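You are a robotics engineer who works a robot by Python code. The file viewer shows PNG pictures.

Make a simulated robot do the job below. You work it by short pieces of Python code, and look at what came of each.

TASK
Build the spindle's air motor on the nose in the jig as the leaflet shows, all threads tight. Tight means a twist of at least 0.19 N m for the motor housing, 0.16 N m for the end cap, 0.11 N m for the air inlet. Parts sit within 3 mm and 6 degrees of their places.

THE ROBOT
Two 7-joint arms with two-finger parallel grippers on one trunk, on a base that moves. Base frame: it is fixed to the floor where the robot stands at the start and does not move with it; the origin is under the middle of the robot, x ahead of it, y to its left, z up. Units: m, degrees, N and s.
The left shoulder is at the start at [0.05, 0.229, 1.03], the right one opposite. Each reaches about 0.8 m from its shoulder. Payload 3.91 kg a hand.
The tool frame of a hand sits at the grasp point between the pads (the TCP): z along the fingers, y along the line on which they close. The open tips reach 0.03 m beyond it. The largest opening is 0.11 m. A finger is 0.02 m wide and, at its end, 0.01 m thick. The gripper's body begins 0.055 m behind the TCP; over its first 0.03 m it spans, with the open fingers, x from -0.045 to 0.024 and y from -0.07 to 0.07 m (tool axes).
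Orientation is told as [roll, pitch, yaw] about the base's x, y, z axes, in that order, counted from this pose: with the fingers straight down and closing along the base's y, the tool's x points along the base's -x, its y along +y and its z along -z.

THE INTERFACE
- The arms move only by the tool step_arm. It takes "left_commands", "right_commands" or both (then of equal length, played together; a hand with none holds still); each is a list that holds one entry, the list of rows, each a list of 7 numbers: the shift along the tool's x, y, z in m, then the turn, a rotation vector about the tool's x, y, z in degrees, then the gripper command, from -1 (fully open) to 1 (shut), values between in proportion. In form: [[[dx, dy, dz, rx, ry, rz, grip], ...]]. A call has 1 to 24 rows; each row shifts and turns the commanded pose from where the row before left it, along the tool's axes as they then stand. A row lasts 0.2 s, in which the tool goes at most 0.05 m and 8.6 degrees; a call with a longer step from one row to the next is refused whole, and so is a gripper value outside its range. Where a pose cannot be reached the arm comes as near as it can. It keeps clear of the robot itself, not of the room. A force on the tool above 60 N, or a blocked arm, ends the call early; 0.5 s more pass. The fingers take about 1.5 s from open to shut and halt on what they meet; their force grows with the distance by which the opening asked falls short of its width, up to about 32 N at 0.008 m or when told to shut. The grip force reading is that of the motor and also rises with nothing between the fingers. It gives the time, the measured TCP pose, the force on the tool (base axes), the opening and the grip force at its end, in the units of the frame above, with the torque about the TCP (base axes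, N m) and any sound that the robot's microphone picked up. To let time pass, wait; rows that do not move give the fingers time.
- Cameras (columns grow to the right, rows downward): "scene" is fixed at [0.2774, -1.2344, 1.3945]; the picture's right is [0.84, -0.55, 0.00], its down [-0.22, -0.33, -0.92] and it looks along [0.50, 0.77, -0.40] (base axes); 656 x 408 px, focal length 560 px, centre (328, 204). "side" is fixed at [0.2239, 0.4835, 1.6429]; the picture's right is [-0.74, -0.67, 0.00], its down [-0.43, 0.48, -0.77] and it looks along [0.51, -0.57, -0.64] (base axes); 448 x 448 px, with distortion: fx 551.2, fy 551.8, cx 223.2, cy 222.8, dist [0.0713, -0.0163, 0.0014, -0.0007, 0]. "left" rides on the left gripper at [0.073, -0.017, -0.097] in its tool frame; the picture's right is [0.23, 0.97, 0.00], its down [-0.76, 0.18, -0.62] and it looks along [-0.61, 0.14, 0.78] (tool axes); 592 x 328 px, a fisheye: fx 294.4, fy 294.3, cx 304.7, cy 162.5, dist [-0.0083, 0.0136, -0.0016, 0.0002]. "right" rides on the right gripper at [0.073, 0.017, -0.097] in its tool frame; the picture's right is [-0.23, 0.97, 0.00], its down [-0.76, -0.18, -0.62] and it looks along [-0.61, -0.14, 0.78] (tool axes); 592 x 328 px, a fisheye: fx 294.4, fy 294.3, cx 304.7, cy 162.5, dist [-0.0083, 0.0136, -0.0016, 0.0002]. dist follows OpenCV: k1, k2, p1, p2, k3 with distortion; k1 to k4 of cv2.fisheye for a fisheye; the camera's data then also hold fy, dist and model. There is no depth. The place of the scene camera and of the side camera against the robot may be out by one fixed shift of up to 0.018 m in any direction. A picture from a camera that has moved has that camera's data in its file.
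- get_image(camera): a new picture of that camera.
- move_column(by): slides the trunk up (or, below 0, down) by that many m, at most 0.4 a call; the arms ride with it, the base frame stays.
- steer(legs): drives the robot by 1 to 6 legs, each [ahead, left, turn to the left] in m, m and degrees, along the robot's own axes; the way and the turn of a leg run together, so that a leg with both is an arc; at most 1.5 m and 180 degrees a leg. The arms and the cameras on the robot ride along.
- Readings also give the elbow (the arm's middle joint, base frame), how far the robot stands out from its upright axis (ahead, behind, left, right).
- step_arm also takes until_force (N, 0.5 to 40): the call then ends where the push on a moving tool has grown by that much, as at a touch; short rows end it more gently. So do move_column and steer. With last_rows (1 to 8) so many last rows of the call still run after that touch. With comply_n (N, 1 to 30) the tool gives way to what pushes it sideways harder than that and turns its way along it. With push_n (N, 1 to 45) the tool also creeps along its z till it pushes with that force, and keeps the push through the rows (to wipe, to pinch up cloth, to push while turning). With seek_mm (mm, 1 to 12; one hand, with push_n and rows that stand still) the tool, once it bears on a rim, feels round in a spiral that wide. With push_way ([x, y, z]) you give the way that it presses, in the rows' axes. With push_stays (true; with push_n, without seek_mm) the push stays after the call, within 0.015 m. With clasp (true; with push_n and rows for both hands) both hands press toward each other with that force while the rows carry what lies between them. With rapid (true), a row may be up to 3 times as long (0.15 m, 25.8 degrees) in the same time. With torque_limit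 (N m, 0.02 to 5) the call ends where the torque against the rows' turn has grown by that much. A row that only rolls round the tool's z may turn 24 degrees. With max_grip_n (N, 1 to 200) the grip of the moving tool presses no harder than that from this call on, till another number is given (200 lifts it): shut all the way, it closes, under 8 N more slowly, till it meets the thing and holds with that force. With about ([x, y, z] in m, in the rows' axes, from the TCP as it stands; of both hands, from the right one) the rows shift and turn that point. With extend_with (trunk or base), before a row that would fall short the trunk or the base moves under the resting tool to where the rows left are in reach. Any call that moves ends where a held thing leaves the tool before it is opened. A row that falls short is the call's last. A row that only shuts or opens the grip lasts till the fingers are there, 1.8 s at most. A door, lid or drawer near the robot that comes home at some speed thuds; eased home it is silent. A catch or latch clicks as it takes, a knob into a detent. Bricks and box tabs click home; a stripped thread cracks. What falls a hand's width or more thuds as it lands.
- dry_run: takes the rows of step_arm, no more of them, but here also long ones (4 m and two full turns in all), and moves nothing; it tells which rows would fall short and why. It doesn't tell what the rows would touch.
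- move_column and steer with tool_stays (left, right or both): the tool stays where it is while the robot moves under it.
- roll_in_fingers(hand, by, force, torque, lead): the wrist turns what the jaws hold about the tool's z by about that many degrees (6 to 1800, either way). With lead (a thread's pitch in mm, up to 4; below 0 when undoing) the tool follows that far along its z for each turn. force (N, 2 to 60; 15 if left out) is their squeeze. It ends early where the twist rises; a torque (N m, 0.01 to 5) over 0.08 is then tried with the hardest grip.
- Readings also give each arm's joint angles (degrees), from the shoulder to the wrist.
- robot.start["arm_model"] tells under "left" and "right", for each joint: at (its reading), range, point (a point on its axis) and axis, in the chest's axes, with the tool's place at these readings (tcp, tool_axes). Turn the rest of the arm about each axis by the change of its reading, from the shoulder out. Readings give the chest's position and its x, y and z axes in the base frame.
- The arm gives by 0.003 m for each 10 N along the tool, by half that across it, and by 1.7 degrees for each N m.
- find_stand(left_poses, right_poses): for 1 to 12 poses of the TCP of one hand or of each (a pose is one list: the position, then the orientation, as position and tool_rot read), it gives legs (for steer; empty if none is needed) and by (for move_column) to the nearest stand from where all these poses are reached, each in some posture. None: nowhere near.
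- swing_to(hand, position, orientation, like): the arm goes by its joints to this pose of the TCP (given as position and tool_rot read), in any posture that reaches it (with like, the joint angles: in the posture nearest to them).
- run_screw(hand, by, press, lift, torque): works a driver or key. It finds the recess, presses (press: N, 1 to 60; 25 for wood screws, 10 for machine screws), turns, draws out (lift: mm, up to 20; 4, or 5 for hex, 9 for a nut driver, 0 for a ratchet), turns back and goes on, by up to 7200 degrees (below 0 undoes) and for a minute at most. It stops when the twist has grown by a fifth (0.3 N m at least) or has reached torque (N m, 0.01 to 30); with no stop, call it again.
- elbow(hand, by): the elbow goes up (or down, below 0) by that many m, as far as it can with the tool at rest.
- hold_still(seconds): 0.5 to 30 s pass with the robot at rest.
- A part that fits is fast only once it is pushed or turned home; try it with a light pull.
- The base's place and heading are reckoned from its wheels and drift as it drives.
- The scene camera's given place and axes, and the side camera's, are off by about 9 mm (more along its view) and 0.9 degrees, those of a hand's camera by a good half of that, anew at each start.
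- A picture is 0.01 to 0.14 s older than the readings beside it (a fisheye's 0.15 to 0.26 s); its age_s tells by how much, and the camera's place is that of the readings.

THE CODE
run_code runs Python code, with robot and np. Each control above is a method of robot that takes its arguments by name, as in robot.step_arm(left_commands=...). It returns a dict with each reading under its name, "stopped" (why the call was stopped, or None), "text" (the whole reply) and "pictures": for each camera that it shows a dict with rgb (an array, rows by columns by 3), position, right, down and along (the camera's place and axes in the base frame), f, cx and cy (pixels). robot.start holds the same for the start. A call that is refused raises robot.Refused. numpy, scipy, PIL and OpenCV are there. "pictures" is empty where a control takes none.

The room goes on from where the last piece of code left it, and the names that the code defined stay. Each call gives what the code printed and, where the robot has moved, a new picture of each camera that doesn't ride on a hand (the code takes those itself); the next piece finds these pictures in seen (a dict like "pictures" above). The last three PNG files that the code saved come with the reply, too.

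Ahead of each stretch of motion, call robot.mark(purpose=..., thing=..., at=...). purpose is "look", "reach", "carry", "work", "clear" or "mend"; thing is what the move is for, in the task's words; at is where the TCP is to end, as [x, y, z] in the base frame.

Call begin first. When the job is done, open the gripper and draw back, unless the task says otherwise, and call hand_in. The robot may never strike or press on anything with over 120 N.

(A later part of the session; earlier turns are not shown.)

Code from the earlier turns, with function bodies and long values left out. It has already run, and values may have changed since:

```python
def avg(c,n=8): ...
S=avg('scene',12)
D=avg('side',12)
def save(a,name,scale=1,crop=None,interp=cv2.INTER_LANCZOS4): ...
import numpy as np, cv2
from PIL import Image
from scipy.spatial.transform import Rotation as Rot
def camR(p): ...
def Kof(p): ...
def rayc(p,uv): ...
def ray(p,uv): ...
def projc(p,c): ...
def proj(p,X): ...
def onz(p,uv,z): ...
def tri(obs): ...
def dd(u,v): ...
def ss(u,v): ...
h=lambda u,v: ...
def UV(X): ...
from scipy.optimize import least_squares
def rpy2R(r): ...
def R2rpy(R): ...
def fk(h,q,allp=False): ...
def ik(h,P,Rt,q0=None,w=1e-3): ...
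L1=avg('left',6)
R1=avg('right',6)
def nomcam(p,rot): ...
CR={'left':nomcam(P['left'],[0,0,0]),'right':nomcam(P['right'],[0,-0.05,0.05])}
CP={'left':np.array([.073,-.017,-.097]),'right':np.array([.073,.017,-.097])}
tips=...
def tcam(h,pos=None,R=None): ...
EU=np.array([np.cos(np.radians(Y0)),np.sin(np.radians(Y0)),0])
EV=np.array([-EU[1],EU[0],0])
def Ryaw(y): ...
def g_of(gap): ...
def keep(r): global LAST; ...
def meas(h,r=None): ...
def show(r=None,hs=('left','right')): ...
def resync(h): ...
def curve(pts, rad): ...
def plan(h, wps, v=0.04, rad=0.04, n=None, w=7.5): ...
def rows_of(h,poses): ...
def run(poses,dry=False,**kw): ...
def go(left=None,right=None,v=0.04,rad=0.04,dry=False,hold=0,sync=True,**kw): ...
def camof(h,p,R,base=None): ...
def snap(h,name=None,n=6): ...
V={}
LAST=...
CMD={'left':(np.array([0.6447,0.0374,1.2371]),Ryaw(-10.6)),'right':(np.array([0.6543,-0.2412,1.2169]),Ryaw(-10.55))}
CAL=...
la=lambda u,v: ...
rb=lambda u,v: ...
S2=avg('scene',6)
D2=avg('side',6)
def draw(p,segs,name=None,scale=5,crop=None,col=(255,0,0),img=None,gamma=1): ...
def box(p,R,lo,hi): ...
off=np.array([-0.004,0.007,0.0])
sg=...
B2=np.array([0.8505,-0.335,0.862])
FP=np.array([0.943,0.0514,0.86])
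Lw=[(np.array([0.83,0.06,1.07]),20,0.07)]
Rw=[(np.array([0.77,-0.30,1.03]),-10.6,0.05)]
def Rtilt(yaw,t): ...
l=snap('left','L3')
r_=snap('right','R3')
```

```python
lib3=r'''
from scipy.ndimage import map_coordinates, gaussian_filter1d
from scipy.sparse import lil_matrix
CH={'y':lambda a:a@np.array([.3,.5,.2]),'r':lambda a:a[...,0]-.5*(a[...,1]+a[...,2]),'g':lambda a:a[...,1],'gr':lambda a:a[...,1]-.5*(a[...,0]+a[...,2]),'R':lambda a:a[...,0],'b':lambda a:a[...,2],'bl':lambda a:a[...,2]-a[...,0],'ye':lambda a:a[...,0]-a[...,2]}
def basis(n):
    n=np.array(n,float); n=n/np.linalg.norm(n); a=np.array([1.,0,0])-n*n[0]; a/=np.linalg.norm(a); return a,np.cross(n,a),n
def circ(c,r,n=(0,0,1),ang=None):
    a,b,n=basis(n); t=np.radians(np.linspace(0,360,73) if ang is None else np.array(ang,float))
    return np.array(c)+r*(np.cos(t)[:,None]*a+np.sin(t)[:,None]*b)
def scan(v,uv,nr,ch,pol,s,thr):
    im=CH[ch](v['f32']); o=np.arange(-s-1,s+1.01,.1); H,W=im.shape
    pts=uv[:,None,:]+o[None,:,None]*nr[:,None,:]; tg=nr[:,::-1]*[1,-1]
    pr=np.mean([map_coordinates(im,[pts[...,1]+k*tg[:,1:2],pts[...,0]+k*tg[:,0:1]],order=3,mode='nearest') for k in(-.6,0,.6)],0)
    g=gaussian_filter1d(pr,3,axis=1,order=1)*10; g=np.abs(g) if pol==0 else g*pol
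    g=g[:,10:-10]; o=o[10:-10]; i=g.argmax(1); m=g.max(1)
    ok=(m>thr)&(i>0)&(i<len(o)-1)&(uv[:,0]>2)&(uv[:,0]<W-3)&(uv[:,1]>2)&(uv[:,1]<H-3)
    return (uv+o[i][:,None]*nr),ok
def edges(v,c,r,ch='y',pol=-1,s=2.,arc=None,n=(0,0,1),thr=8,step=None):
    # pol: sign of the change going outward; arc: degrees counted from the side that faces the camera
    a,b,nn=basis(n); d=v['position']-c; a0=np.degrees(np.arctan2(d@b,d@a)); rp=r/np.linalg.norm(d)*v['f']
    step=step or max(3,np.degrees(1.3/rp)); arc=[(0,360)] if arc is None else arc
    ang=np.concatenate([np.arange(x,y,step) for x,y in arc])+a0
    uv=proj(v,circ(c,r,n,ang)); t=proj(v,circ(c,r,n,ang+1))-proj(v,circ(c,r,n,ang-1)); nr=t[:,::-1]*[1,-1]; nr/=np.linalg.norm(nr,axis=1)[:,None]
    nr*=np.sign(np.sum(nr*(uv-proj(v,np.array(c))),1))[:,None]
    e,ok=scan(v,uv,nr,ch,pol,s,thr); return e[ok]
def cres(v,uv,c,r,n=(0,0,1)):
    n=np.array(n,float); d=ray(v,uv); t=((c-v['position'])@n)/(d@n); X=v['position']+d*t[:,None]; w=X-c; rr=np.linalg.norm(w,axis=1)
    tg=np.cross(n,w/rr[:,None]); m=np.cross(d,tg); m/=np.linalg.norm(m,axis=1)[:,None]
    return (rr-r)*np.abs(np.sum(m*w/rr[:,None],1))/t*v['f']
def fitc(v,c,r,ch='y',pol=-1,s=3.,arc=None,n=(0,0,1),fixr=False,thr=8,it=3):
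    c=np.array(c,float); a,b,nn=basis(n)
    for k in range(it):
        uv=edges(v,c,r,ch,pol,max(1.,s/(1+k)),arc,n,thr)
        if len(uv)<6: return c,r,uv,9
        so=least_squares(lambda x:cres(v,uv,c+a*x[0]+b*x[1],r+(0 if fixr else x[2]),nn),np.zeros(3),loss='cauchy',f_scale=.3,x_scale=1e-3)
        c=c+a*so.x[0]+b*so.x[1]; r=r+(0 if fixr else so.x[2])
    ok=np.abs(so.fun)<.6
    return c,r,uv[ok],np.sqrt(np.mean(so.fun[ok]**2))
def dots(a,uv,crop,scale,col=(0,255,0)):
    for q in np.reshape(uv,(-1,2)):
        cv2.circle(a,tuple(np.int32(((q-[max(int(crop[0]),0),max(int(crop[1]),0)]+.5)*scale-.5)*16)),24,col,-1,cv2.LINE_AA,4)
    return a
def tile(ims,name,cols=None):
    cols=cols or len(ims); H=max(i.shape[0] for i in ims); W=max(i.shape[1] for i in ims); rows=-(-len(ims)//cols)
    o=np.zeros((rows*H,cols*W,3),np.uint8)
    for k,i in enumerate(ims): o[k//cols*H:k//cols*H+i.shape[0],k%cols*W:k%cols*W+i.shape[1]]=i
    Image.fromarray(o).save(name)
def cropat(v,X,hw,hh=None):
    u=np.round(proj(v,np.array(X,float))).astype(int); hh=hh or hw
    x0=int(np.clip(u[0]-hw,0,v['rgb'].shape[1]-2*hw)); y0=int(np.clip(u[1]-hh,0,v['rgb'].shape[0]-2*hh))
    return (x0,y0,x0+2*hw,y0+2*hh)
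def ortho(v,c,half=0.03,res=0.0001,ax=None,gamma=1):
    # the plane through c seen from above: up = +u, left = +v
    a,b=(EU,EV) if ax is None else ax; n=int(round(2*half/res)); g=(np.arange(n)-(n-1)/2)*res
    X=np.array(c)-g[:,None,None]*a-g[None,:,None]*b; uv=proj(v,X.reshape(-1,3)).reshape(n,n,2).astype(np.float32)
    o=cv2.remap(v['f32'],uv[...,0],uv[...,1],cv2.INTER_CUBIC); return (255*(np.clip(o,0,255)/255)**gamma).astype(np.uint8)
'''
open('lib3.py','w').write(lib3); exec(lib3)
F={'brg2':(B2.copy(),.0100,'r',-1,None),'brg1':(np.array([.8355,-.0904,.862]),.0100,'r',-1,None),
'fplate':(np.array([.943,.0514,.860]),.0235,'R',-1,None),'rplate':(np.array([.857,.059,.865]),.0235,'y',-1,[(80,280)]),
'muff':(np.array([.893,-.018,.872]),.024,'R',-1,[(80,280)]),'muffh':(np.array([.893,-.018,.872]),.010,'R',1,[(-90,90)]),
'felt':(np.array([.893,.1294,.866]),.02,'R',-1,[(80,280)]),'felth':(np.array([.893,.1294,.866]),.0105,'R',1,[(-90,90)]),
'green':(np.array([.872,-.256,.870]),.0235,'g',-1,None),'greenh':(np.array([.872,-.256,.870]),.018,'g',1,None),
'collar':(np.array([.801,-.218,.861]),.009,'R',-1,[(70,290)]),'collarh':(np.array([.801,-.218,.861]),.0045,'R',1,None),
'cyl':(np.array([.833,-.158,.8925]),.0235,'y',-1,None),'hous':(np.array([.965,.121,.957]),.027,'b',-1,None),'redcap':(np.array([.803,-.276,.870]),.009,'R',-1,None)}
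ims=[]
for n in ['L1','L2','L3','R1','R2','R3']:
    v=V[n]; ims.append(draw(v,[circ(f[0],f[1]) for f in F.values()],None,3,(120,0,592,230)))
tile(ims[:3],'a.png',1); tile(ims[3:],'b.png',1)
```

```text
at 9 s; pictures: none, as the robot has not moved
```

View /workdir/runs/start0/a.png

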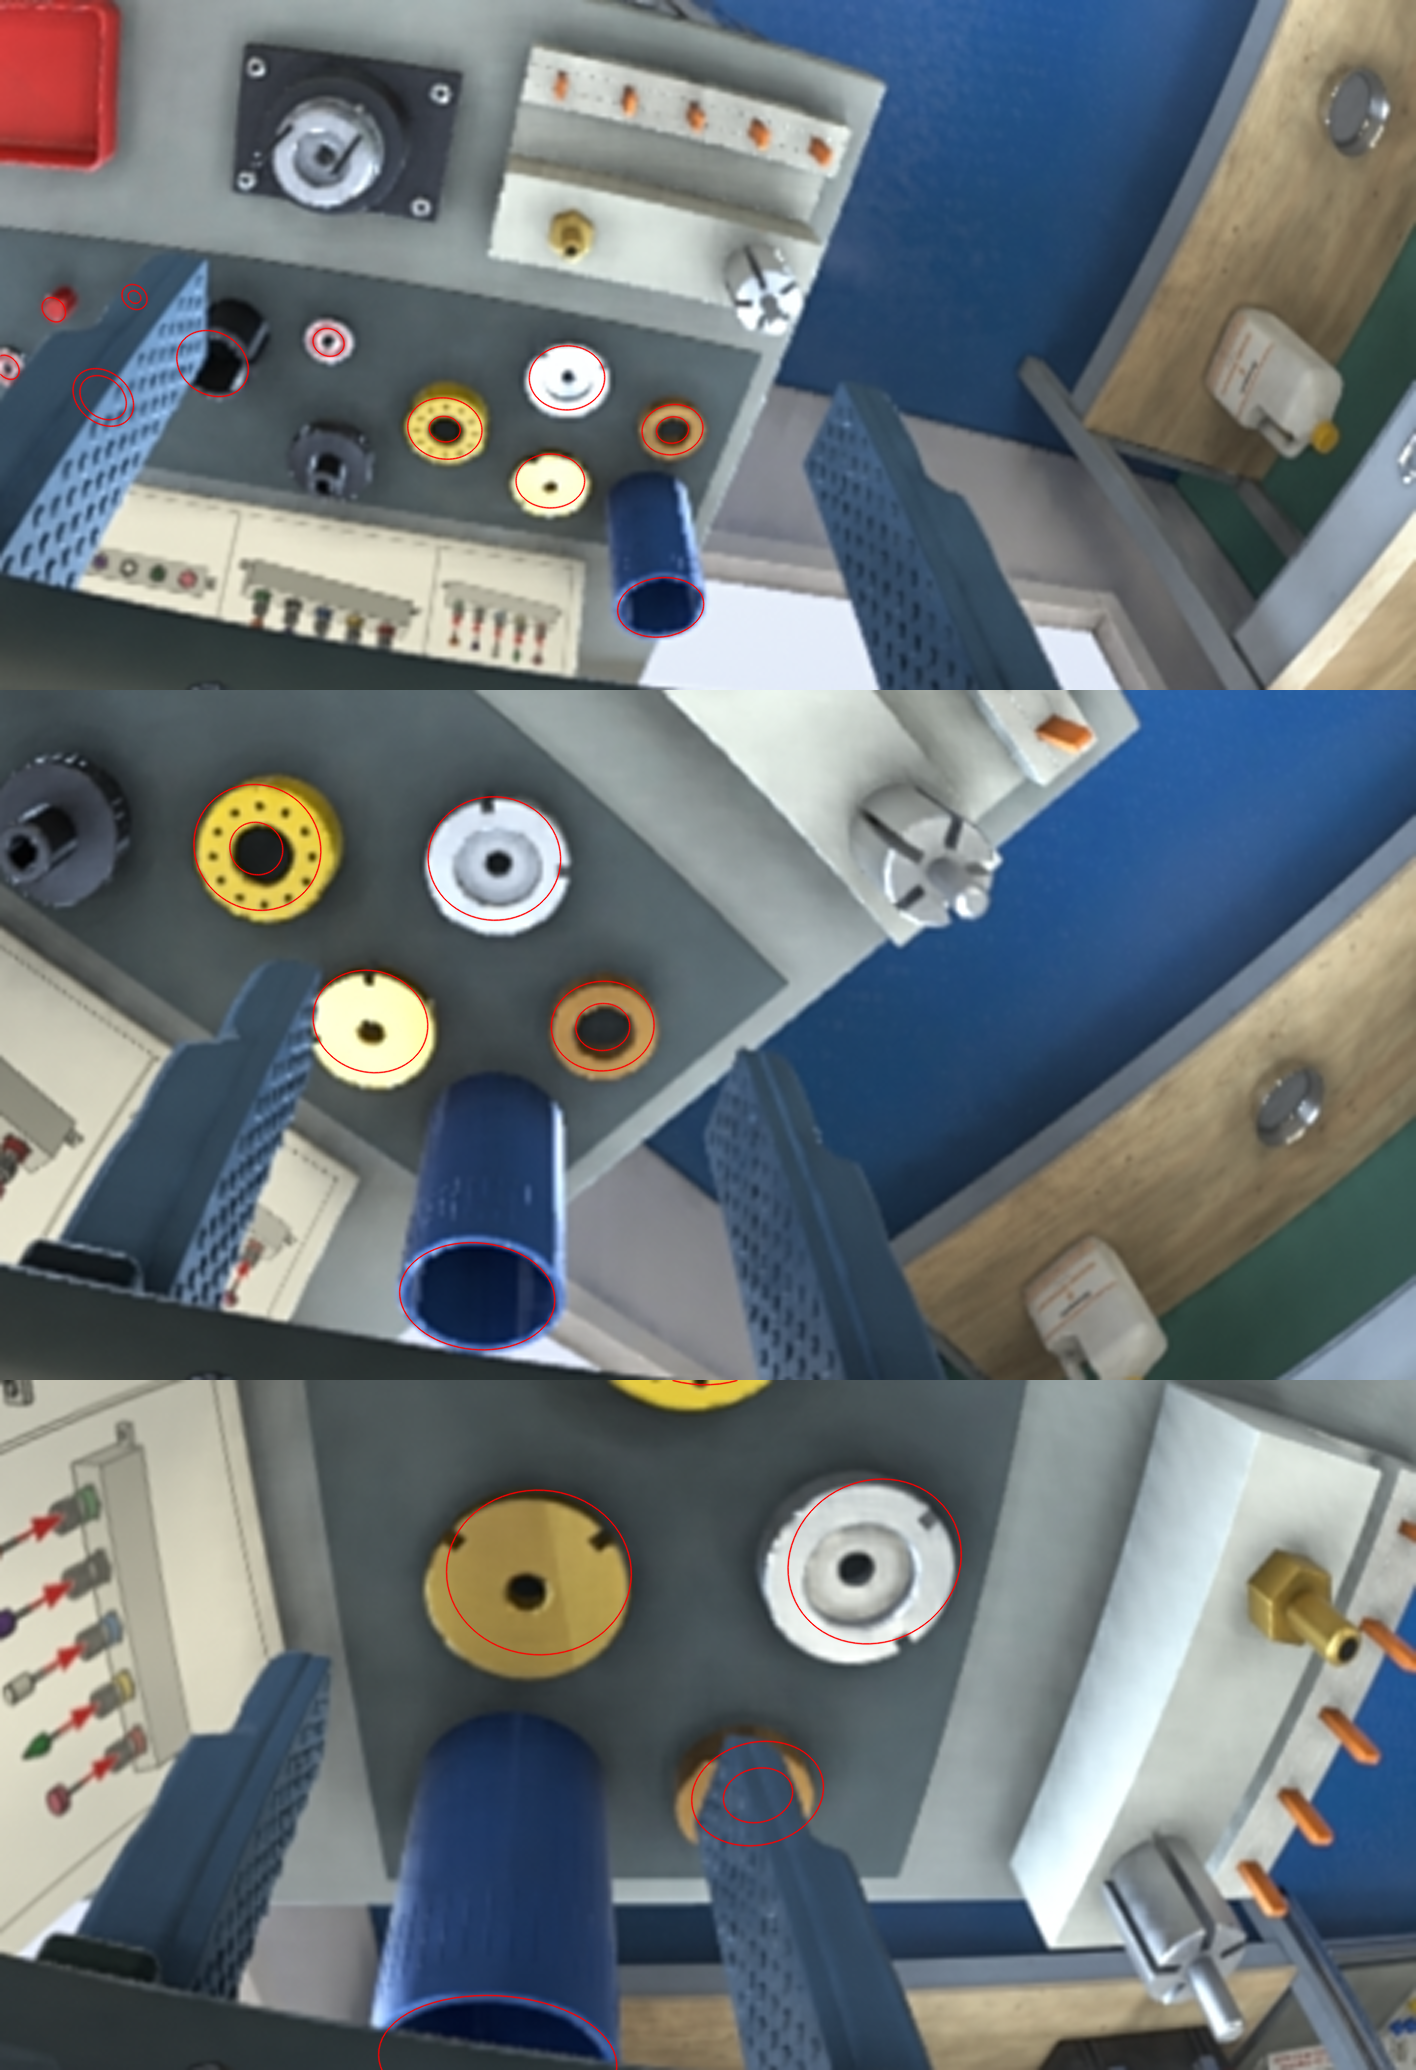

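View /workdir/runs/start0/b.png

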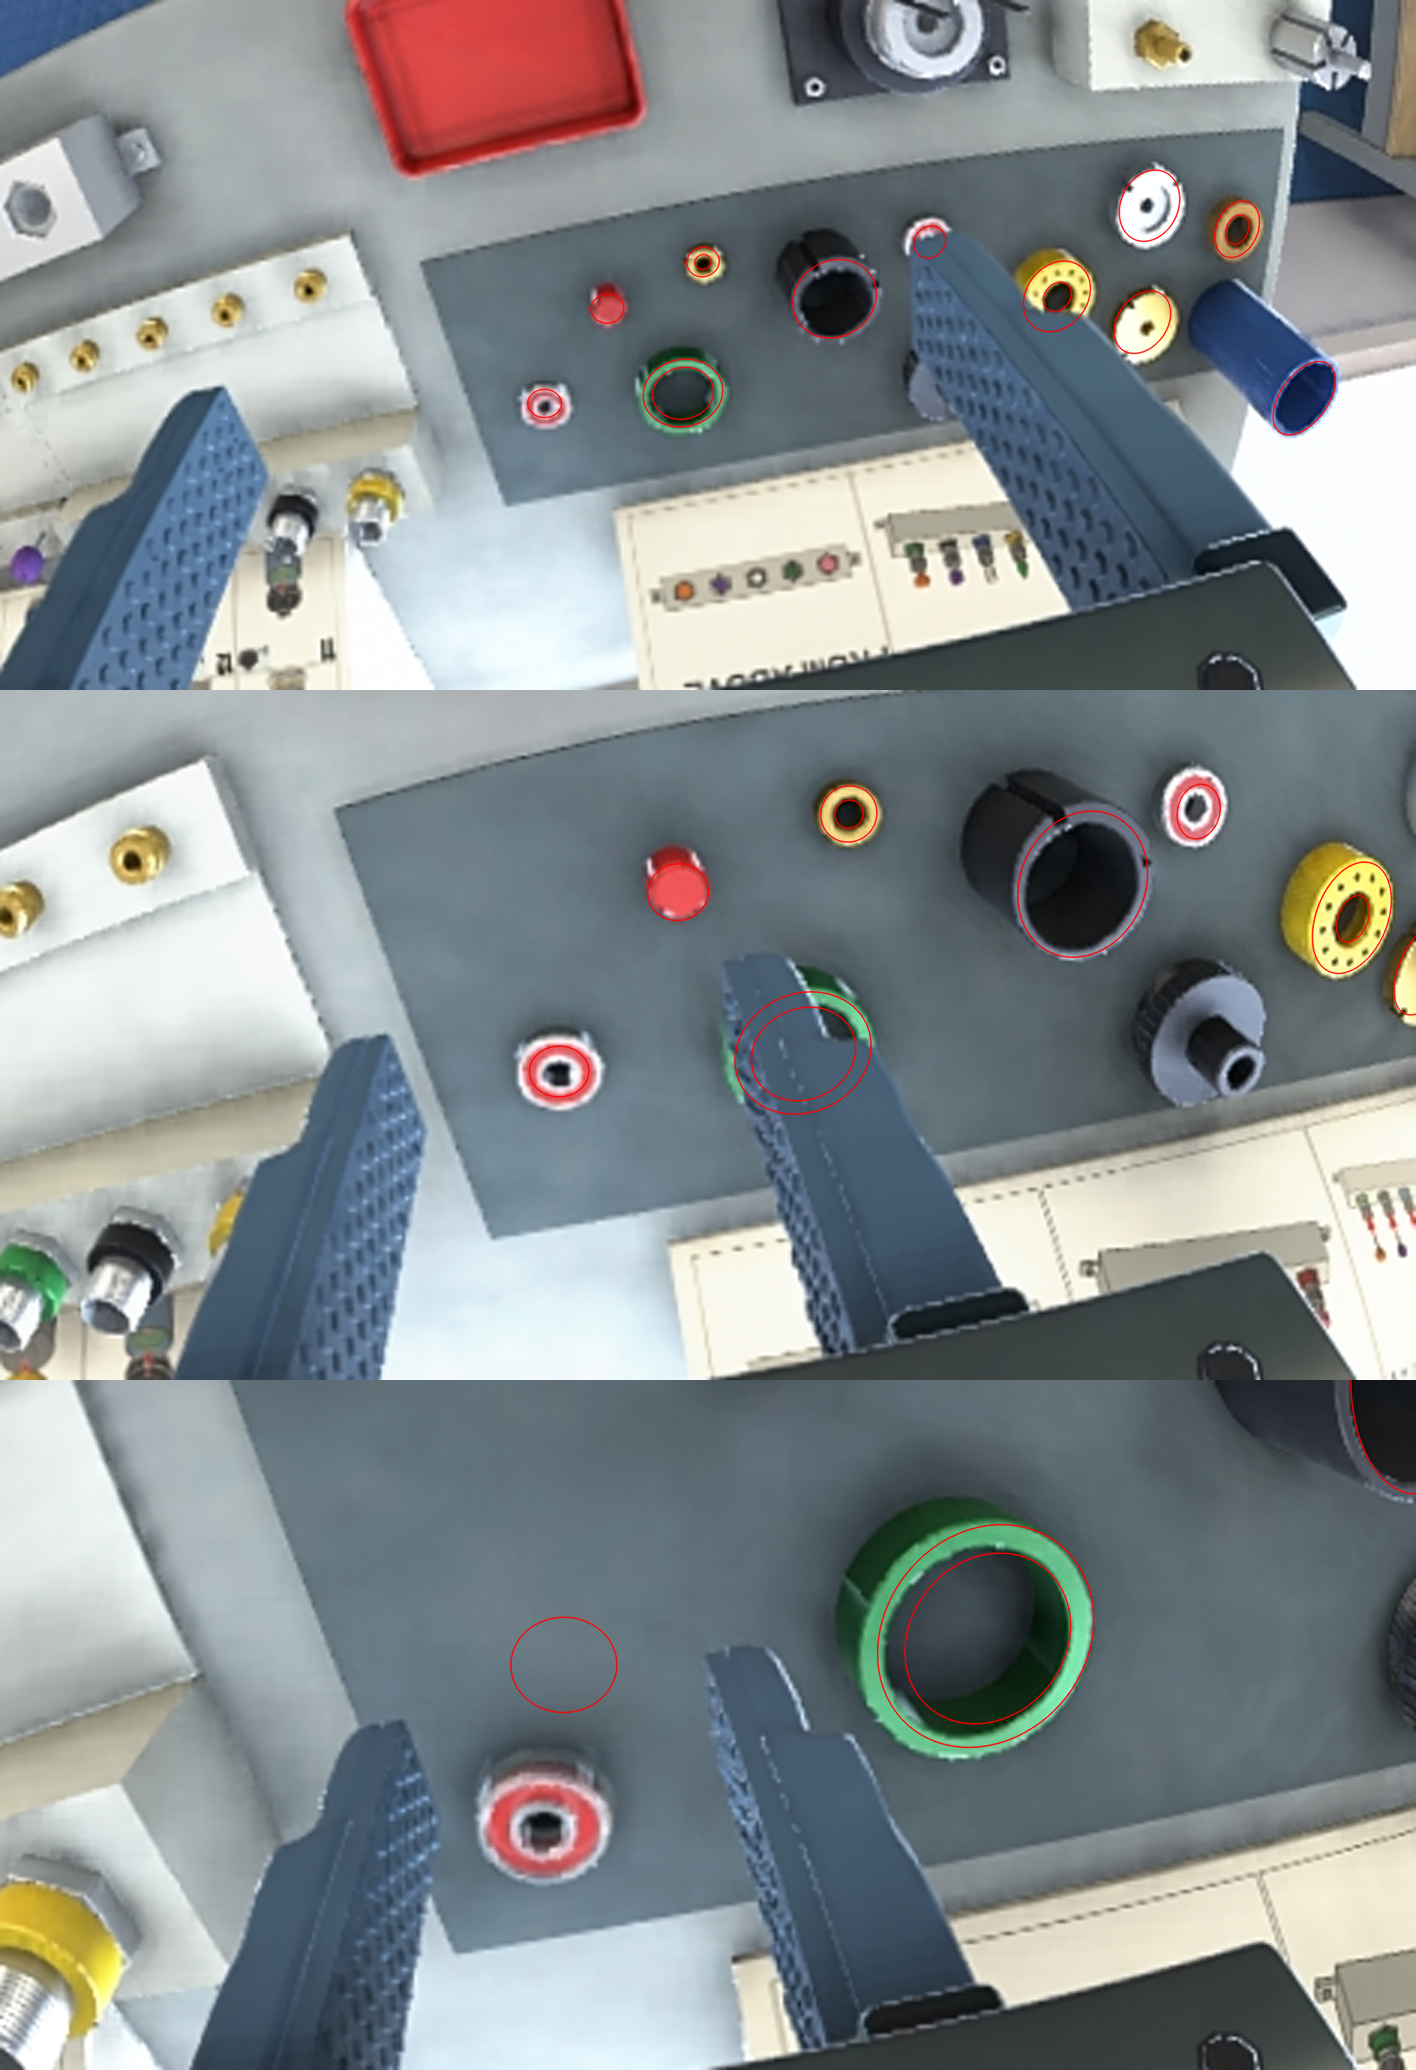

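```python
S3=avg('scene',4); D3=avg('side',4)
a=[draw(p,[],None,8,(215,170,305,240)) for p in (D,D3)]+[draw(p,[],None,8,(270,190,360,260)) for p in (S,S3)]
tile(a,'a.png',2)
for n,uv in(('R1',(720/2.5,420/2.5)),('R2',(710/2.5,457/2.5)),('R3',(680/2.5,477/2.5))): print(n,'mat corner',onz(V[n],uv,.853))
for n,uv in(('R1',(754/2.5,339/2.5)),('R2',(766/2.5,318/2.5)),('R3',(752/2.5,372/2.5))): print(n,'bearing',onz(V[n],uv,.862))
v=snap('right','R3b'); save(v['rgb'],'r.png',2.5)
```

```text
R1 mat corner [ 0.9183 -0.3939  0.853 ]
R2 mat corner [ 0.9168 -0.393   0.853 ]
R3 mat corner [ 0.9157 -0.3927  0.853 ]
R1 bearing [ 0.8539 -0.3355  0.862 ]
R2 bearing [ 0.8511 -0.3347  0.862 ]
R3 bearing [ 0.8832 -0.3539  0.862 ]
at 9 s; pictures: a.png, r.png
```

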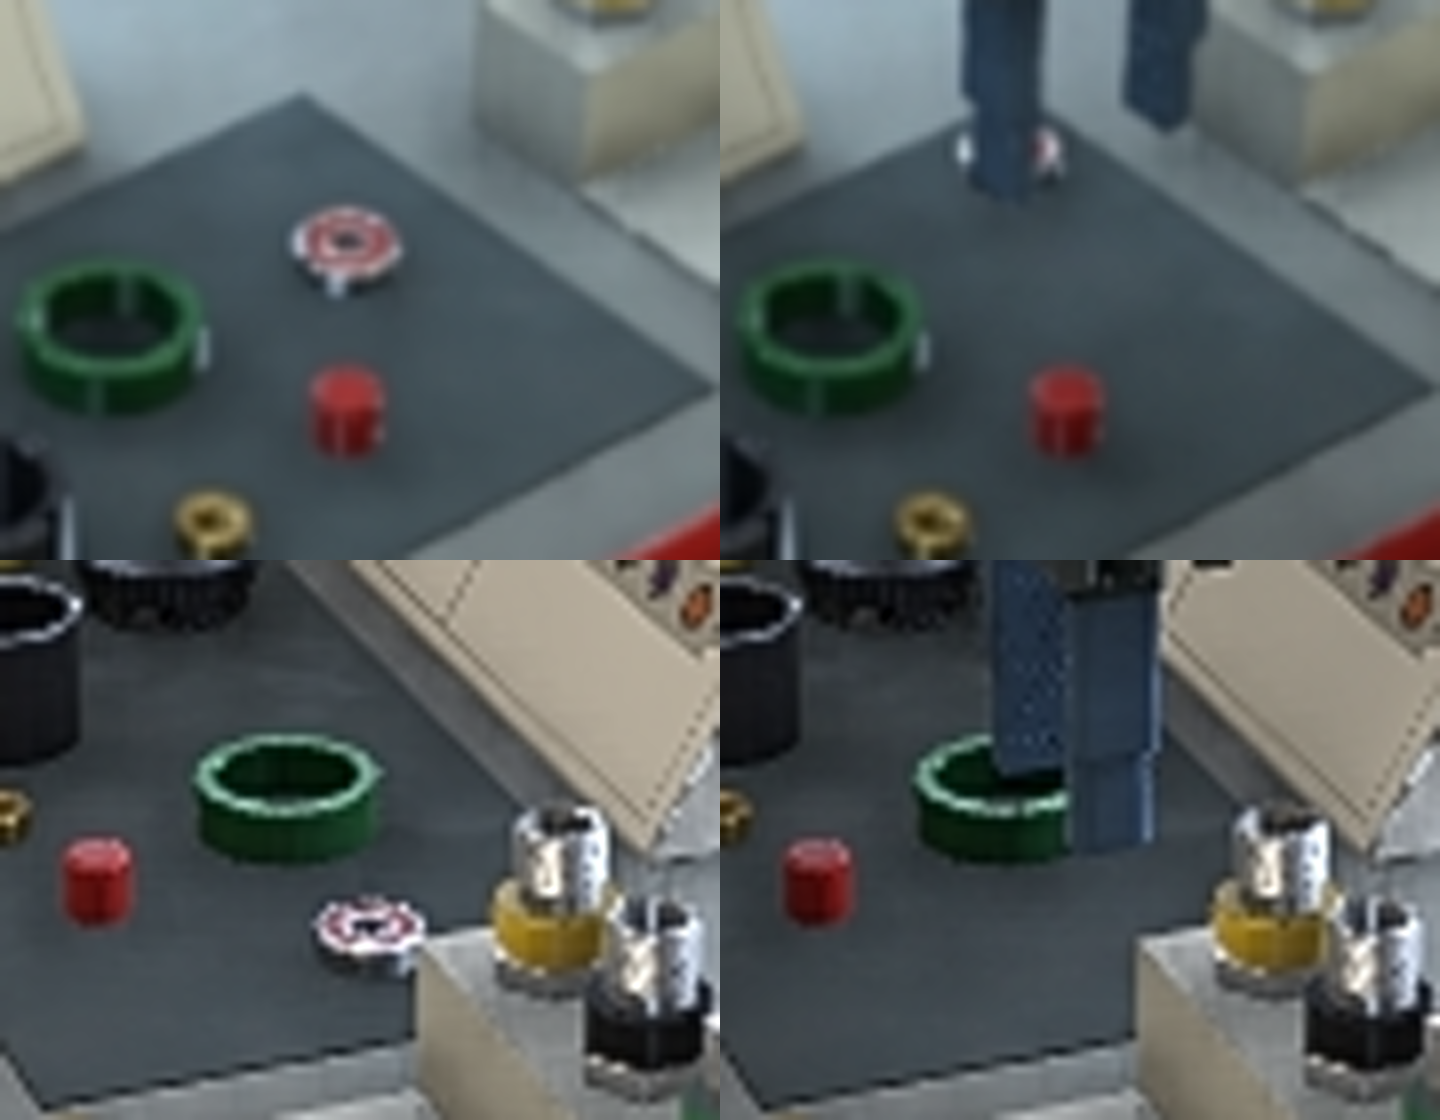

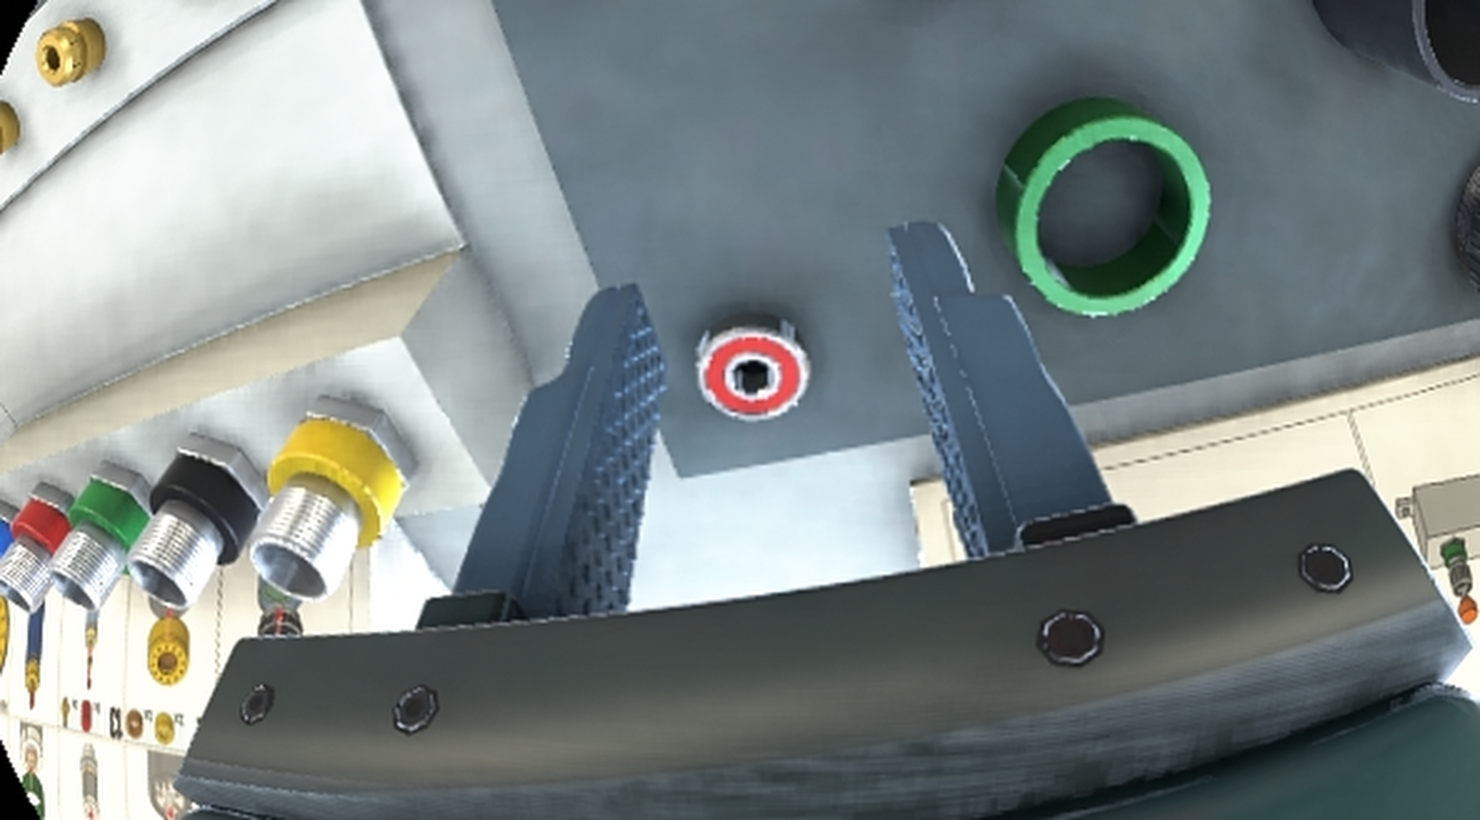

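```python
lib4=r'''
def avg(c,n=6):
    A=[]
    for i in range(n+3):
        p=robot.get_image(camera=c)['pictures'][c]
        if i>=3: A.append(p['rgb'].astype(np.float32))
    p=dict(p); p['f32']=np.mean(A,0); p['rgb']=np.clip(p['f32']+.5,0,255).astype(np.uint8); p['mov']=float(np.percentile(np.abs(A[0]-A[-1]),99.9))
    return p
def setpose(v,p,R):
    h=v['hand']; v['tp'],v['tR']=p,R; v['position']=p+R@CAL[h][0]; v['right'],v['down'],v['along']=(R@CAL[h][1]).T
def snap(h,name=None,n=6):
    a=avg(h,n); a['given']=(np.array(a['position']),camR(a)); a['read']=meas(h); a['hand']=h
    Rg=a['given'][1]@CR[h].T; p,R=a['read']
    Rm=R@Rot.from_rotvec(.5*Rot.from_matrix(R.T@Rg).as_rotvec()).as_matrix(); pm=.5*(p+a['given'][0]-Rm@CP[h])
    a['prior']=(pm,Rm); setpose(a,pm,Rm)
    a['cmd']=CMD[h]; a['gap']=LAST[h+'_finger_gap']; a['q']=LAST[h+'_joint angles']; a['chest']=(LAST['chest position'],LAST['chest axes']); a['t']=LAST['time_s']
    a['name']=name or 'v%d'%len(V); V[a['name']]=a; return a
# ENT: name -> dict(c, r or None, n, hand or None, fix); OBS: (view, entity) -> (uv, sigma, view of the holding hand)
def entw(e,hv):
    if e.get('hand'): return hv['tp']+hv['tR']@e['c'],hv['tR']@np.array(e.get('n',(0,0,1.)))
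    return e['c'],np.array(e.get('n',(0,0,1.)))
def ba(views,ents=None,cal=False,fixe=(),fixv=(),links=(),sp=.0005,sr=.1,verbose=True,extra=None):
    obs=[(k,o) for k,o in OBS.items() if k[0] in views and (ents is None or k[1] in ents or k[1] in fixe)]
    en=sorted({k[1] for k,o in obs}-set(fixe)); vs=[n for n in views if n not in fixv]
    idx={}; n=0
    for x in vs: idx['v',x]=slice(n,n+6); n+=6
    for x in en: m=3+(ENT[x].get('r') is not None)+2*bool(ENT[x].get('tilt')); idx['e',x]=slice(n,n+m); n+=m
    if cal:
        for h in CAL: idx['c',h]=slice(n,n+6); n+=6
    V0={x:(V[x]['tp'],V[x]['tR']) for x in V if 'tp' in V[x]}; E0={x:dict(ENT[x]) for x in en}; C0=dict(CAL)
    rv=lambda a:Rot.from_rotvec(a*1e-2).as_matrix()
    def apply(x):
        if cal:
            for h in CAL: a=x[idx['c',h]]; CAL[h]=(C0[h][0]+a[:3]*1e-3,rv(a[3:])@C0[h][1])
        for k in views:
            if k in vs: a=x[idx['v',k]]; setpose(V[k],V0[k][0]+a[:3]*1e-3,rv(a[3:])@V0[k][1])
            elif cal: setpose(V[k],*V0[k])
        for k in en:
            a=x[idx['e',k]]; e=ENT[k]; e['c']=E0[k]['c']+a[:3]*1e-3
            if e.get('r') is not None: e['r']=E0[k]['r']+a[3]*1e-3
            if e.get('tilt'): nn=np.array(E0[k].get('n',(0,0,1.)))+np.r_[a[-2:]*1e-2,0]; e['n']=nn/np.linalg.norm(nn)
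    def blocks(x):
        apply(x); B=[]
        for (vn,k),o in obs:
            v=V[vn]; e=ENT[k]; hv=V[o[2]] if len(o)>2 and o[2] else v; c,nn=entw(e,hv)
            r=cres(v,o[0],c,e['r'],nn) if e.get('r') is not None else (proj(v,c)-o[0])
            r=r/o[1]; r=np.sign(r)*np.sqrt(8*np.log1p(r*r/8)) if e.get('r') is None else r
            B.append((r,[('v',vn),('v',hv['name']),('e',k),('c',v['hand'])]))
        for k in vs:
            v=V[k]; B.append((np.r_[(v['tp']-v['prior'][0])/sp,Rot.from_matrix(v['tR']@v['prior'][1].T).as_rotvec(degrees=True)/sr],[('v',k)]))
        for k in en:
            e=ENT[k]; r=list((e['c']-E0[k]['c'])/.05)
            for i,val,s in e.get('pri',[]): r.append(((e['r'] if i==3 else e['c'][i])-val)/s)
            if e.get('tilt'): r+=list((e['n']-np.array(E0[k].get('n',(0,0,1.))))[:2]/.05)
            B.append((np.array(r),[('e',k)]))
        for a,b,d,s in links:
            r=(ENT[a]['c']-ENT[b]['c']-np.nan_to_num(d))/s; B.append((r[~np.isnan(d)],[('e',a),('e',b)]))
        if cal:
            for h in CAL:
                r=[(CAL[h][0]-CP[h])/.006,Rot.from_matrix(CAL[h][1]@CR[h].T).as_rotvec(degrees=True)/.5]
                tc=tcam(h,*CAL[h])
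                for X,uv,s in FING[h]: r.append((proj(tc,np.array(X))-uv)/s)
                B.append((np.concatenate(r),[('c',h)]))
        if extra: B+=extra()
        return B
    B=blocks(np.zeros(n)); J=lil_matrix((sum(len(b[0]) for b in B),n),dtype=int); i=0
    for r,keys in B:
        for k in keys:
            if k in idx: J[i:i+len(r),idx[k]]=1
        i+=len(r)
    from scipy.optimize._numdiff import approx_derivative,group_columns
    J=J.tocsr(); gr=group_columns(J); f=lambda x:np.concatenate([b[0] for b in blocks(x)]); x=np.zeros(n)
    for it in range(12):
        r=f(x); A=approx_derivative(f,x,'2-point',abs_step=1e-4,f0=r,sparsity=(J,gr)).toarray()
        H=A.T@A+1e-6*np.eye(n); dx=-np.linalg.solve(H,A.T@r); x=x+dx
        if np.abs(dx).max()<2e-3: break
    B=blocks(x); sd=np.sqrt(np.diag(np.linalg.inv(H)))
    if cal:
        for k in V:
            if 'tp' in V[k]: setpose(V[k],V[k]['tp'],V[k]['tR'])
    if verbose:
        print('resid',{k[0]+':'+k[1]:round(float(np.sqrt(np.mean(b[0]**2))*o[1]),2) for (k,o),b in zip(obs,B) if np.sqrt(np.mean(b[0]**2))*o[1]>.3})
        for k in en: e=ENT[k]; print('  ',k,np.round(e['c']*1e3,2),'r',None if e.get('r') is None else round(e['r']*1e3,2),'sd',np.round(sd[idx['e',k]],2),('tilt',np.round(np.degrees(e['n'][:2]),2)) if e.get('tilt') else '')
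        for k in vs: v=V[k]; print('  view',k,np.round((v['tp']-v['prior'][0])*1e3,2),np.round(Rot.from_matrix(v['tR']@v['prior'][1].T).as_rotvec(degrees=True),2),'vs cmd',np.round((v['tp']-v['cmd'][0])*1e3,2),np.round(Rot.from_matrix(v['tR']@v['cmd'][1].T).as_rotvec(degrees=True),2))
        if cal:
            for h in CAL: print('  cal',h,np.round(CAL[h][0]*1e3,2),np.round(Rot.from_matrix(CAL[h][1]@CR[h].T).as_rotvec(degrees=True),2),'sd',np.round(sd[idx['c',h]],2),'fing',np.round([proj(tcam(h,*CAL[h]),np.array(X))-uv for X,uv,s in FING[h]],1).ravel())
def see(vn,k,s=2.5,arc='def',hv=None,ch=None,pol=None,thr=8,at=None,fixr=False):
    # find the rim k in view vn and keep it as an observation
    v=V[vn]; e=ENT[k]; c,n=entw(e,V[hv] if hv else v)
    if at is not None: d=ray(v,at); c=v['position']+d*((c-v['position'])@n)/(d@n)
    c2,r2,uv,rms=fitc(v,c,e['r'],ch or e['ch'],e['pol'] if pol is None else pol,s,e.get('arc') if isinstance(arc,str) else arc,n,fixr,thr)
    if len(uv)<8: print('no',vn,k); OBS.pop((vn,k),None); return
    OBS[vn,k]=(uv,max(rms,.12)*np.sqrt(max(len(uv)/8,1)),hv); return np.round((c2-c)*1e3,2),round(r2*1e3,2),len(uv),round(rms,2)
def view(vn,ents=None,name=None,scale=3,crop=None,hv=None,gamma=1,segs=(),pts=True):
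    v=V[vn]; crop=crop or (0,0,592,328); sg=list(segs)
    ks=ents if ents is not None else [k[1] for k in OBS if k[0]==vn]
    for k in ks:
        e=ENT[k]; o=OBS.get((vn,k)); h=(o[2] if o and len(o)>2 else None) or hv; c,n=entw(e,V[h] if h else v); sg.append(circ(c,e['r'],n) if e.get('r') is not None else c)
    a=draw(v,sg,None,scale,crop,gamma=gamma)
    for k in ks:
        if pts and (vn,k) in OBS: dots(a,OBS[vn,k][0],crop,scale)
    if name: Image.fromarray(a).save(name)
    return a
'''
open('lib4.py','w').write(lib4); exec(lib4)
for n in ['L1','R1','L2','R2','L3','R3']:
    v=V[n]; hh=v['hand']; v['name']=n
    if 'given' not in v: src=L1 if n=='L1' else R1; v['given']=(np.array(src['position']),camR(src)); v['cmd']=(v['tp'],v['tR'])
    v['read']=(v['tp'],v['tR']); Rg=v['given'][1]@CR[hh].T; p,R=v['read']
    Rm=R@Rot.from_rotvec(.5*Rot.from_matrix(R.T@Rg).as_rotvec()).as_matrix(); pm=.5*(p+v['given'][0]-Rm@CP[hh]); v['prior']=(pm,Rm); setpose(v,pm,Rm)
del V['R3b']; snap('right','R3'); snap('left','L3'); print(V['R3']['mov'],V['L3']['mov'],V['R3']['given'][0])
ENT={k:dict(c=f[0],r=f[1],ch=f[2],pol=f[3],arc=f[4]) for k,f in F.items()}; OBS={}
for k,r_ in dict(fplate=.026,rplate=.026,muff=.026,muffh=.012,felt=.0215,felth=.011,green=.026,greenh=.0205,collar=.0095,cyl=.026,hous=.0295,brg1=.0115,brg2=.0115).items(): ENT[k]['r']=r_
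ENT['brg2n']=dict(ENT['brg2'],c=np.array([.8832,-.3539,.862]))
h25=lambda u,v:((u+.5)/2.5-.5,(v+.5)/2.5-.5)
A={'L1':dict(brg1=(573,284),fplate=(758,404),rplate=(773,317),muff=(671,358),muffh=(671,358),felt=(860,358),felth=(860,358),hous=(850,504)),
'L2':dict(fplate=(612,285),rplate=(715,147),muff=(518,136),muffh=(518,136),felt=(803,285),felth=(803,285),hous=(701,503)),
'L3':dict(fplate=(739,173),rplate=(1016,161)),
'R1':dict(brg2=(754,339),green=(868,330),greenh=(868,330),collar=(886,221),collarh=(886,221),cyl=(997,248),fplate=(1256,273),rplate=(1258,172),felt=(1331,191),hous=(1387,331),redcap=(807,258)),
'R2':dict(brg2=(766,318),brg1=(1296,97),collar=(1007,104),collarh=(1007,104),cyl=(1202,158),muff=(1428,188),redcap=(864,164)),
'R3':dict(brg2n=(752,375),green=(1113,215),greenh=(1113,215))}
for vn,d in A.items():
    for k,uv in d.items(): print(vn,k,see(vn,k,2.5,at=h25(*uv)))
tile([view(n,None,None,3,(120,0,592,230),pts=True) for n in ['L1','L2','L3']],'a.png',1)
tile([view(n,None,None,3,(120,0,592,230)) for n in ['R1','R2','R3']],'b.png',1)
ims=[]
for n,cs in(('L2',[(190,75),(335,105)]),('L3',[(190,75),(335,105)]),('R2',[(215,100),(335,75)]),('R3',[(220,100),(330,75)])):
    for x0,y0 in cs: ims.append(draw(V[n],[],None,6,(x0,y0,x0+60,y0+80),gamma=.7))
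tile(ims,'c.png',4)
```

```text
18.0 8.0 [ 0.7805 -0.3036  1.0251]
L1 brg1 (array([ 0.11, -0.02,  0.  ]), np.float64(12.57), 33, np.float64(0.11))
L1 fplate (array([1.33, 0.15, 0.  ]), np.float64(26.52), 60, np.float64(0.17))
L1 rplate (array([ 1.2 , -0.37,  0.  ]), np.float64(26.15), 38, np.float64(0.11))
L1 muff (array([0.71, 0.07, 0.  ]), np.float64(25.93), 36, np.float64(0.23))
L1 muffh (array([0.84, 0.01, 0.  ]), np.float64(11.28), 15, np.float64(0.06))
L1 felt (array([2.37, 0.28, 0.  ]), np.float64(20.89), 29, np.float64(0.16))
L1 felth (array([1.28, 0.45, 0.  ]), np.float64(11.26), 14, np.float64(0.09))
L1 hous (array([3.89, 2.14, 0.  ]), np.float64(32.53), 45, np.float64(0.2))
L2 fplate (array([ 1.07, -1.42,  0.  ]), np.float64(26.0), 89, np.float64(0.21))
L2 rplate (array([1.09, 0.1 , 0.  ]), np.float64(25.49), 63, np.float64(0.21))
L2 muff (array([0.95, 0.61, 0.  ]), np.float64(25.23), 59, np.float64(0.21))
L2 muffh (array([0.45, 0.41, 0.  ]), np.float64(11.59), 26, np.float64(0.09))
L2 felt (array([1.13, 0.86, 0.  ]), np.float64(20.33), 47, np.float64(0.16))
L2 felth (array([0.45, 0.34, 0.  ]), np.float64(11.94), 25, np.float64(0.23))
L2 hous (array([2.79, 1.46, 0.  ]), np.float64(29.94), 74, np.float64(0.26))
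L3 fplate (array([-0.14,  1.51,  0.  ]), np.float64(25.89), 106, np.float64(0.2))
L3 rplate (array([-0.95,  1.4 ,  0.  ]), np.float64(25.56), 65, np.float64(0.14))
R1 brg2 (array([ 0.5 , -0.08,  0.  ]), np.float64(12.45), 34, np.float64(0.12))
R1 green (array([0.97, 0.18, 0.  ]), np.float64(25.59), 61, np.float64(0.21))
R1 greenh (array([0.72, 0.12, 0.  ]), np.float64(20.38), 50, np.float64(0.26))
R1 collar (array([-0.37,  1.1 ,  0.  ]), np.float64(10.27), 17, np.float64(0.21))
R1 collarh (array([-0.05,  0.43,  0.  ]), np.float64(5.05), 14, np.float64(0.16))
R1 cyl (array([ 1.44, -0.84,  0.  ]), np.float64(25.55), 48, np.float64(0.24))
R1 fplate (array([ 0.09, -0.72,  0.  ]), np.float64(26.2), 55, np.float64(0.21))
R1 rplate (array([2.26, 1.47, 0.  ]), np.float64(25.73), 35, np.float64(0.14))
R1 felt (array([2.58, 1.69, 0.  ]), np.float64(20.59), 26, np.float64(0.08))
R1 hous (array([0.46, 1.91, 0.  ]), np.float64(30.65), 36, np.float64(0.19))
R1 redcap (array([ 0.79, -0.27,  0.  ]), np.float64(8.91), 19, np.float64(0.21))
R2 brg2 (array([ 0.68, -0.4 ,  0.  ]), np.float64(12.07), 58, np.float64(0.15))
R2 brg1 (array([ 0.53, -0.29,  0.  ]), np.float64(11.94), 51, np.float64(0.16))
R2 collar (array([0.23, 0.36, 0.  ]), np.float64(9.55), 30, np.float64(0.17))
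R2 collarh (array([-0.21,  0.47,  0.  ]), np.float64(5.53), 26, np.float64(0.2))
R2 cyl (array([1.34, 0.9 , 0.  ]), np.float64(25.34), 107, np.float64(0.3))
R2 muff (array([ 1.57, -0.92,  0.  ]), np.float64(25.56), 51, np.float64(0.13))
R2 redcap (array([ 1.05, -0.15,  0.  ]), np.float64(8.66), 36, np.float64(0.29))
R3 brg2n (array([ 0.25, -0.11,  0.  ]), np.float64(11.86), 90, np.float64(0.11))
R3 green (array([2.22, 0.7 , 0.  ]), np.float64(25.07), 102, np.float64(0.22))
R3 greenh (array([1.92, 0.41, 0.  ]), np.float64(20.27), 99, np.float64(0.33))
at 9 s; pictures: c.png
```

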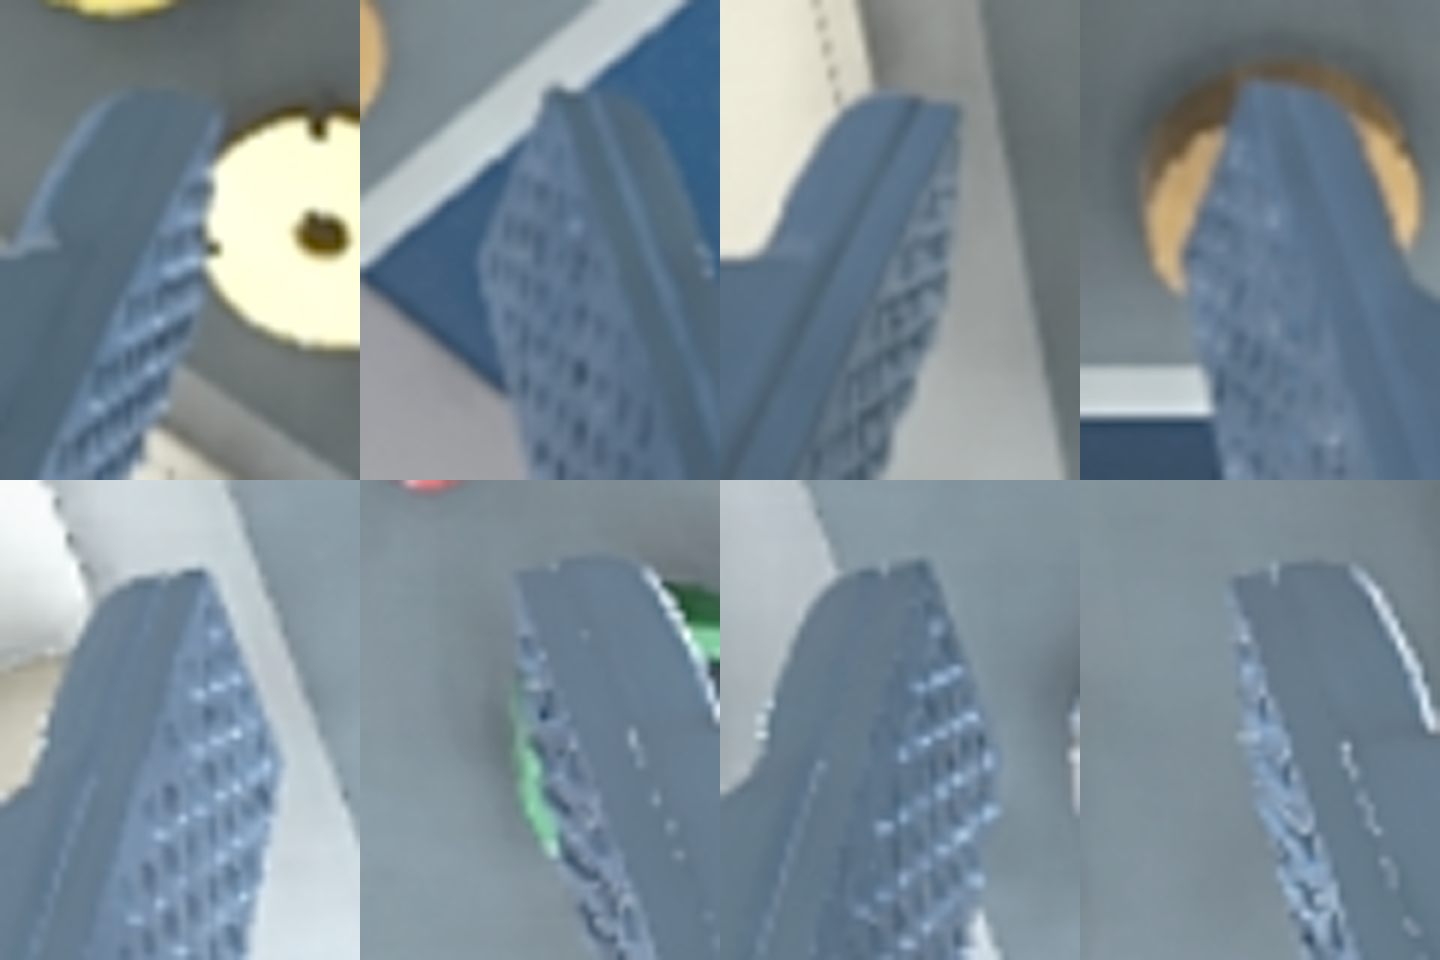

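```python
lib4=lib4.replace("r=r/o[1]; r=np.sign(r)*np.sqrt(8*np.log1p(r*r/8)) if e.get('r') is None else r","r=r/o[1]\n            if e.get('r') is None: r=np.sign(r)*np.sqrt(8*np.log1p(r*r/8))\n            else: r=r-r.mean()*(1-1/np.sqrt(1+len(r)*(.35/o[1])**2))")
open('lib4.py','w').write(lib4); exec(lib4)
w=.0095
def fg(gap,A=None,Af=None,B=None,Bf=None):
    g=gap/2; return [(X,np.array(uv),s) for X,uv,s in(((w,-g,.03),A,.5),((-w,-g,.03),Af,1.),((w,g,.03),B,.5),((-w,g,.03),Bf,1.)) if uv]
FING={'left':fg(.1104,*tips['left'])+fg(.070,(227.25,91.25),None,(366.75,119.25),(354.25,148.25))+fg(.066,(230.1,91.75),(227.1,122.9),(361.75,117.9),(351.9,147.1)),
'right':fg(.1098,*tips['right'])+fg(.0505,(249.25,114.1),(261.75,147.1),(360.1,89.9))+fg(.0453,(254.6,112.9),(266.25,146.25),(354.1,90.9))}
OBS.pop(('L1','hous'));
ENT['brg2n']['pri']=[]
links=[(a,a+'h',np.zeros(3),.0002) for a in('muff','felt','green','collar')]+[('brg1','brg2',np.array([np.nan,np.nan,0]),.0001),('brg2n','brg2',np.array([np.nan,np.nan,0]),.0001)]
ba(['L1','L2','L3','R1','R2','R3'],cal=True,links=links)
tile([view(n,None,None,3,(120,0,592,230)) for n in ['L2','L3']],'a.png',1); save(np.vstack([view(n,None,None,3,(120,0,592,200)) for n in ['R2','R3']]),'b.png')
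save(np.vstack([view(n,None,None,3,(120,0,592,230)) for n in ['L2','L3']]),'a.png')
```

```text
resid {'R2:redcap': 0.3, 'R3:greenh': 0.35}
   brg1 [836.23 -88.52 857.49] r 12.19 sd [0.47 0.53 0.84 0.34] 
   brg2 [ 854.38 -335.66  857.49] r 12.32 sd [0.65 0.57 0.85 0.32] 
   brg2n [ 887.35 -355.95  857.49] r 12.14 sd [0.71 0.61 0.85 0.23] 
   collar [ 802.52 -216.92  859.4 ] r 9.75 sd [0.61 0.41 1.24 0.3 ] 
   collarh [ 802.28 -216.96  859.43] r 5.5 sd [0.61 0.4  1.24 0.31] 
   cyl [ 832.74 -156.96  891.96] r 25.19 sd [0.75 0.51 1.3  0.34] 
   felt [895.75 133.64 861.85] r 20.59 sd [0.59 0.64 0.99 0.32] 
   felth [895.56 133.67 861.68] r 11.9 sd [0.59 0.63 1.   0.37] 
   fplate [946.5   55.   858.62] r 25.83 sd [0.54 0.59 0.98 0.24] 
   green [ 876.18 -256.42  864.22] r 25.87 sd [1.01 0.37 1.57 0.32] 
   greenh [ 876.08 -256.59  864.09] r 20.98 sd [1.02 0.38 1.57 0.3 ] 
   hous [965.44 124.71 953.88] r 30.28 sd [1.03 0.77 1.14 0.4 ] 
   muff [896.   -14.39 867.64] r 25.67 sd [0.57 0.53 0.95 0.28] 
   muffh [895.86 -14.52 867.61] r 11.68 sd [0.56 0.52 0.96 0.34] 
   redcap [ 803.48 -275.21  869.25] r 8.67 sd [0.83 0.44 1.8  0.3 ] 
   rplate [859.89  62.52 861.45] r 25.85 sd [0.47 0.52 0.79 0.22] 
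  view L1 [0.06 0.1  0.11] [ 0.05 -0.03 -0.04] vs cmd [0.12 0.03 0.64] [0.06 0.   0.02]
  view L2 [0.04 0.02 0.03] [-0.04 -0.01  0.1 ] vs cmd [-0.52  0.92 -0.12] [-0.28 -0.07 -0.04]
  view L3 [-0.11 -0.4  -0.24] [-0.04  0.03 -0.03] vs cmd [ 0.48 -0.13  0.91] [ 0.16  0.08 -0.15]
  view R1 [-0.14 -0.3   0.25] [-0.01  0.04 -0.01] vs cmd [ 1.13  0.82 -0.04] [ 0.02  0.   -0.01]
  view R2 [0.44 0.54 0.05] [ 0.02 -0.03 -0.01] vs cmd [ 2.51  1.   -0.08] [-0.05  0.22  0.06]
  view R3 [-0.29  0.03 -0.2 ] [-0.01  0.01  0.02] vs cmd [2.45 1.32 0.19] [-0.07  0.21  0.03]
  cal left [ 73.62 -12.59 -97.61] [-0.4   0.22  0.04] sd [0.34 0.37 0.33 0.21 0.21 0.17] fing [-0.4 -0.7 -1.1 -0.2  0.2  0.1 -0.   1.2 -0.   0.2 -0.9 -0.6 -0.1  0.   1.1  0.4  0.7  2.1  0.4 -0.1 -1.3  0.5]
  cal right [ 65.61  13.7  -87.17] [-0.19  0.44  0.09] sd [0.31 0.3  0.31 0.19 0.22 0.15] fing [-0.3 -0.2 -0.5 -1.   0.2 -1.5  0.1  1.   0.2 -0.1  0.4 -0.1 -0.4  1.   0.2 -0.2  0.9 -0.2 -0.2  1. ]
at 9 s; pictures: b.png, a.png
```

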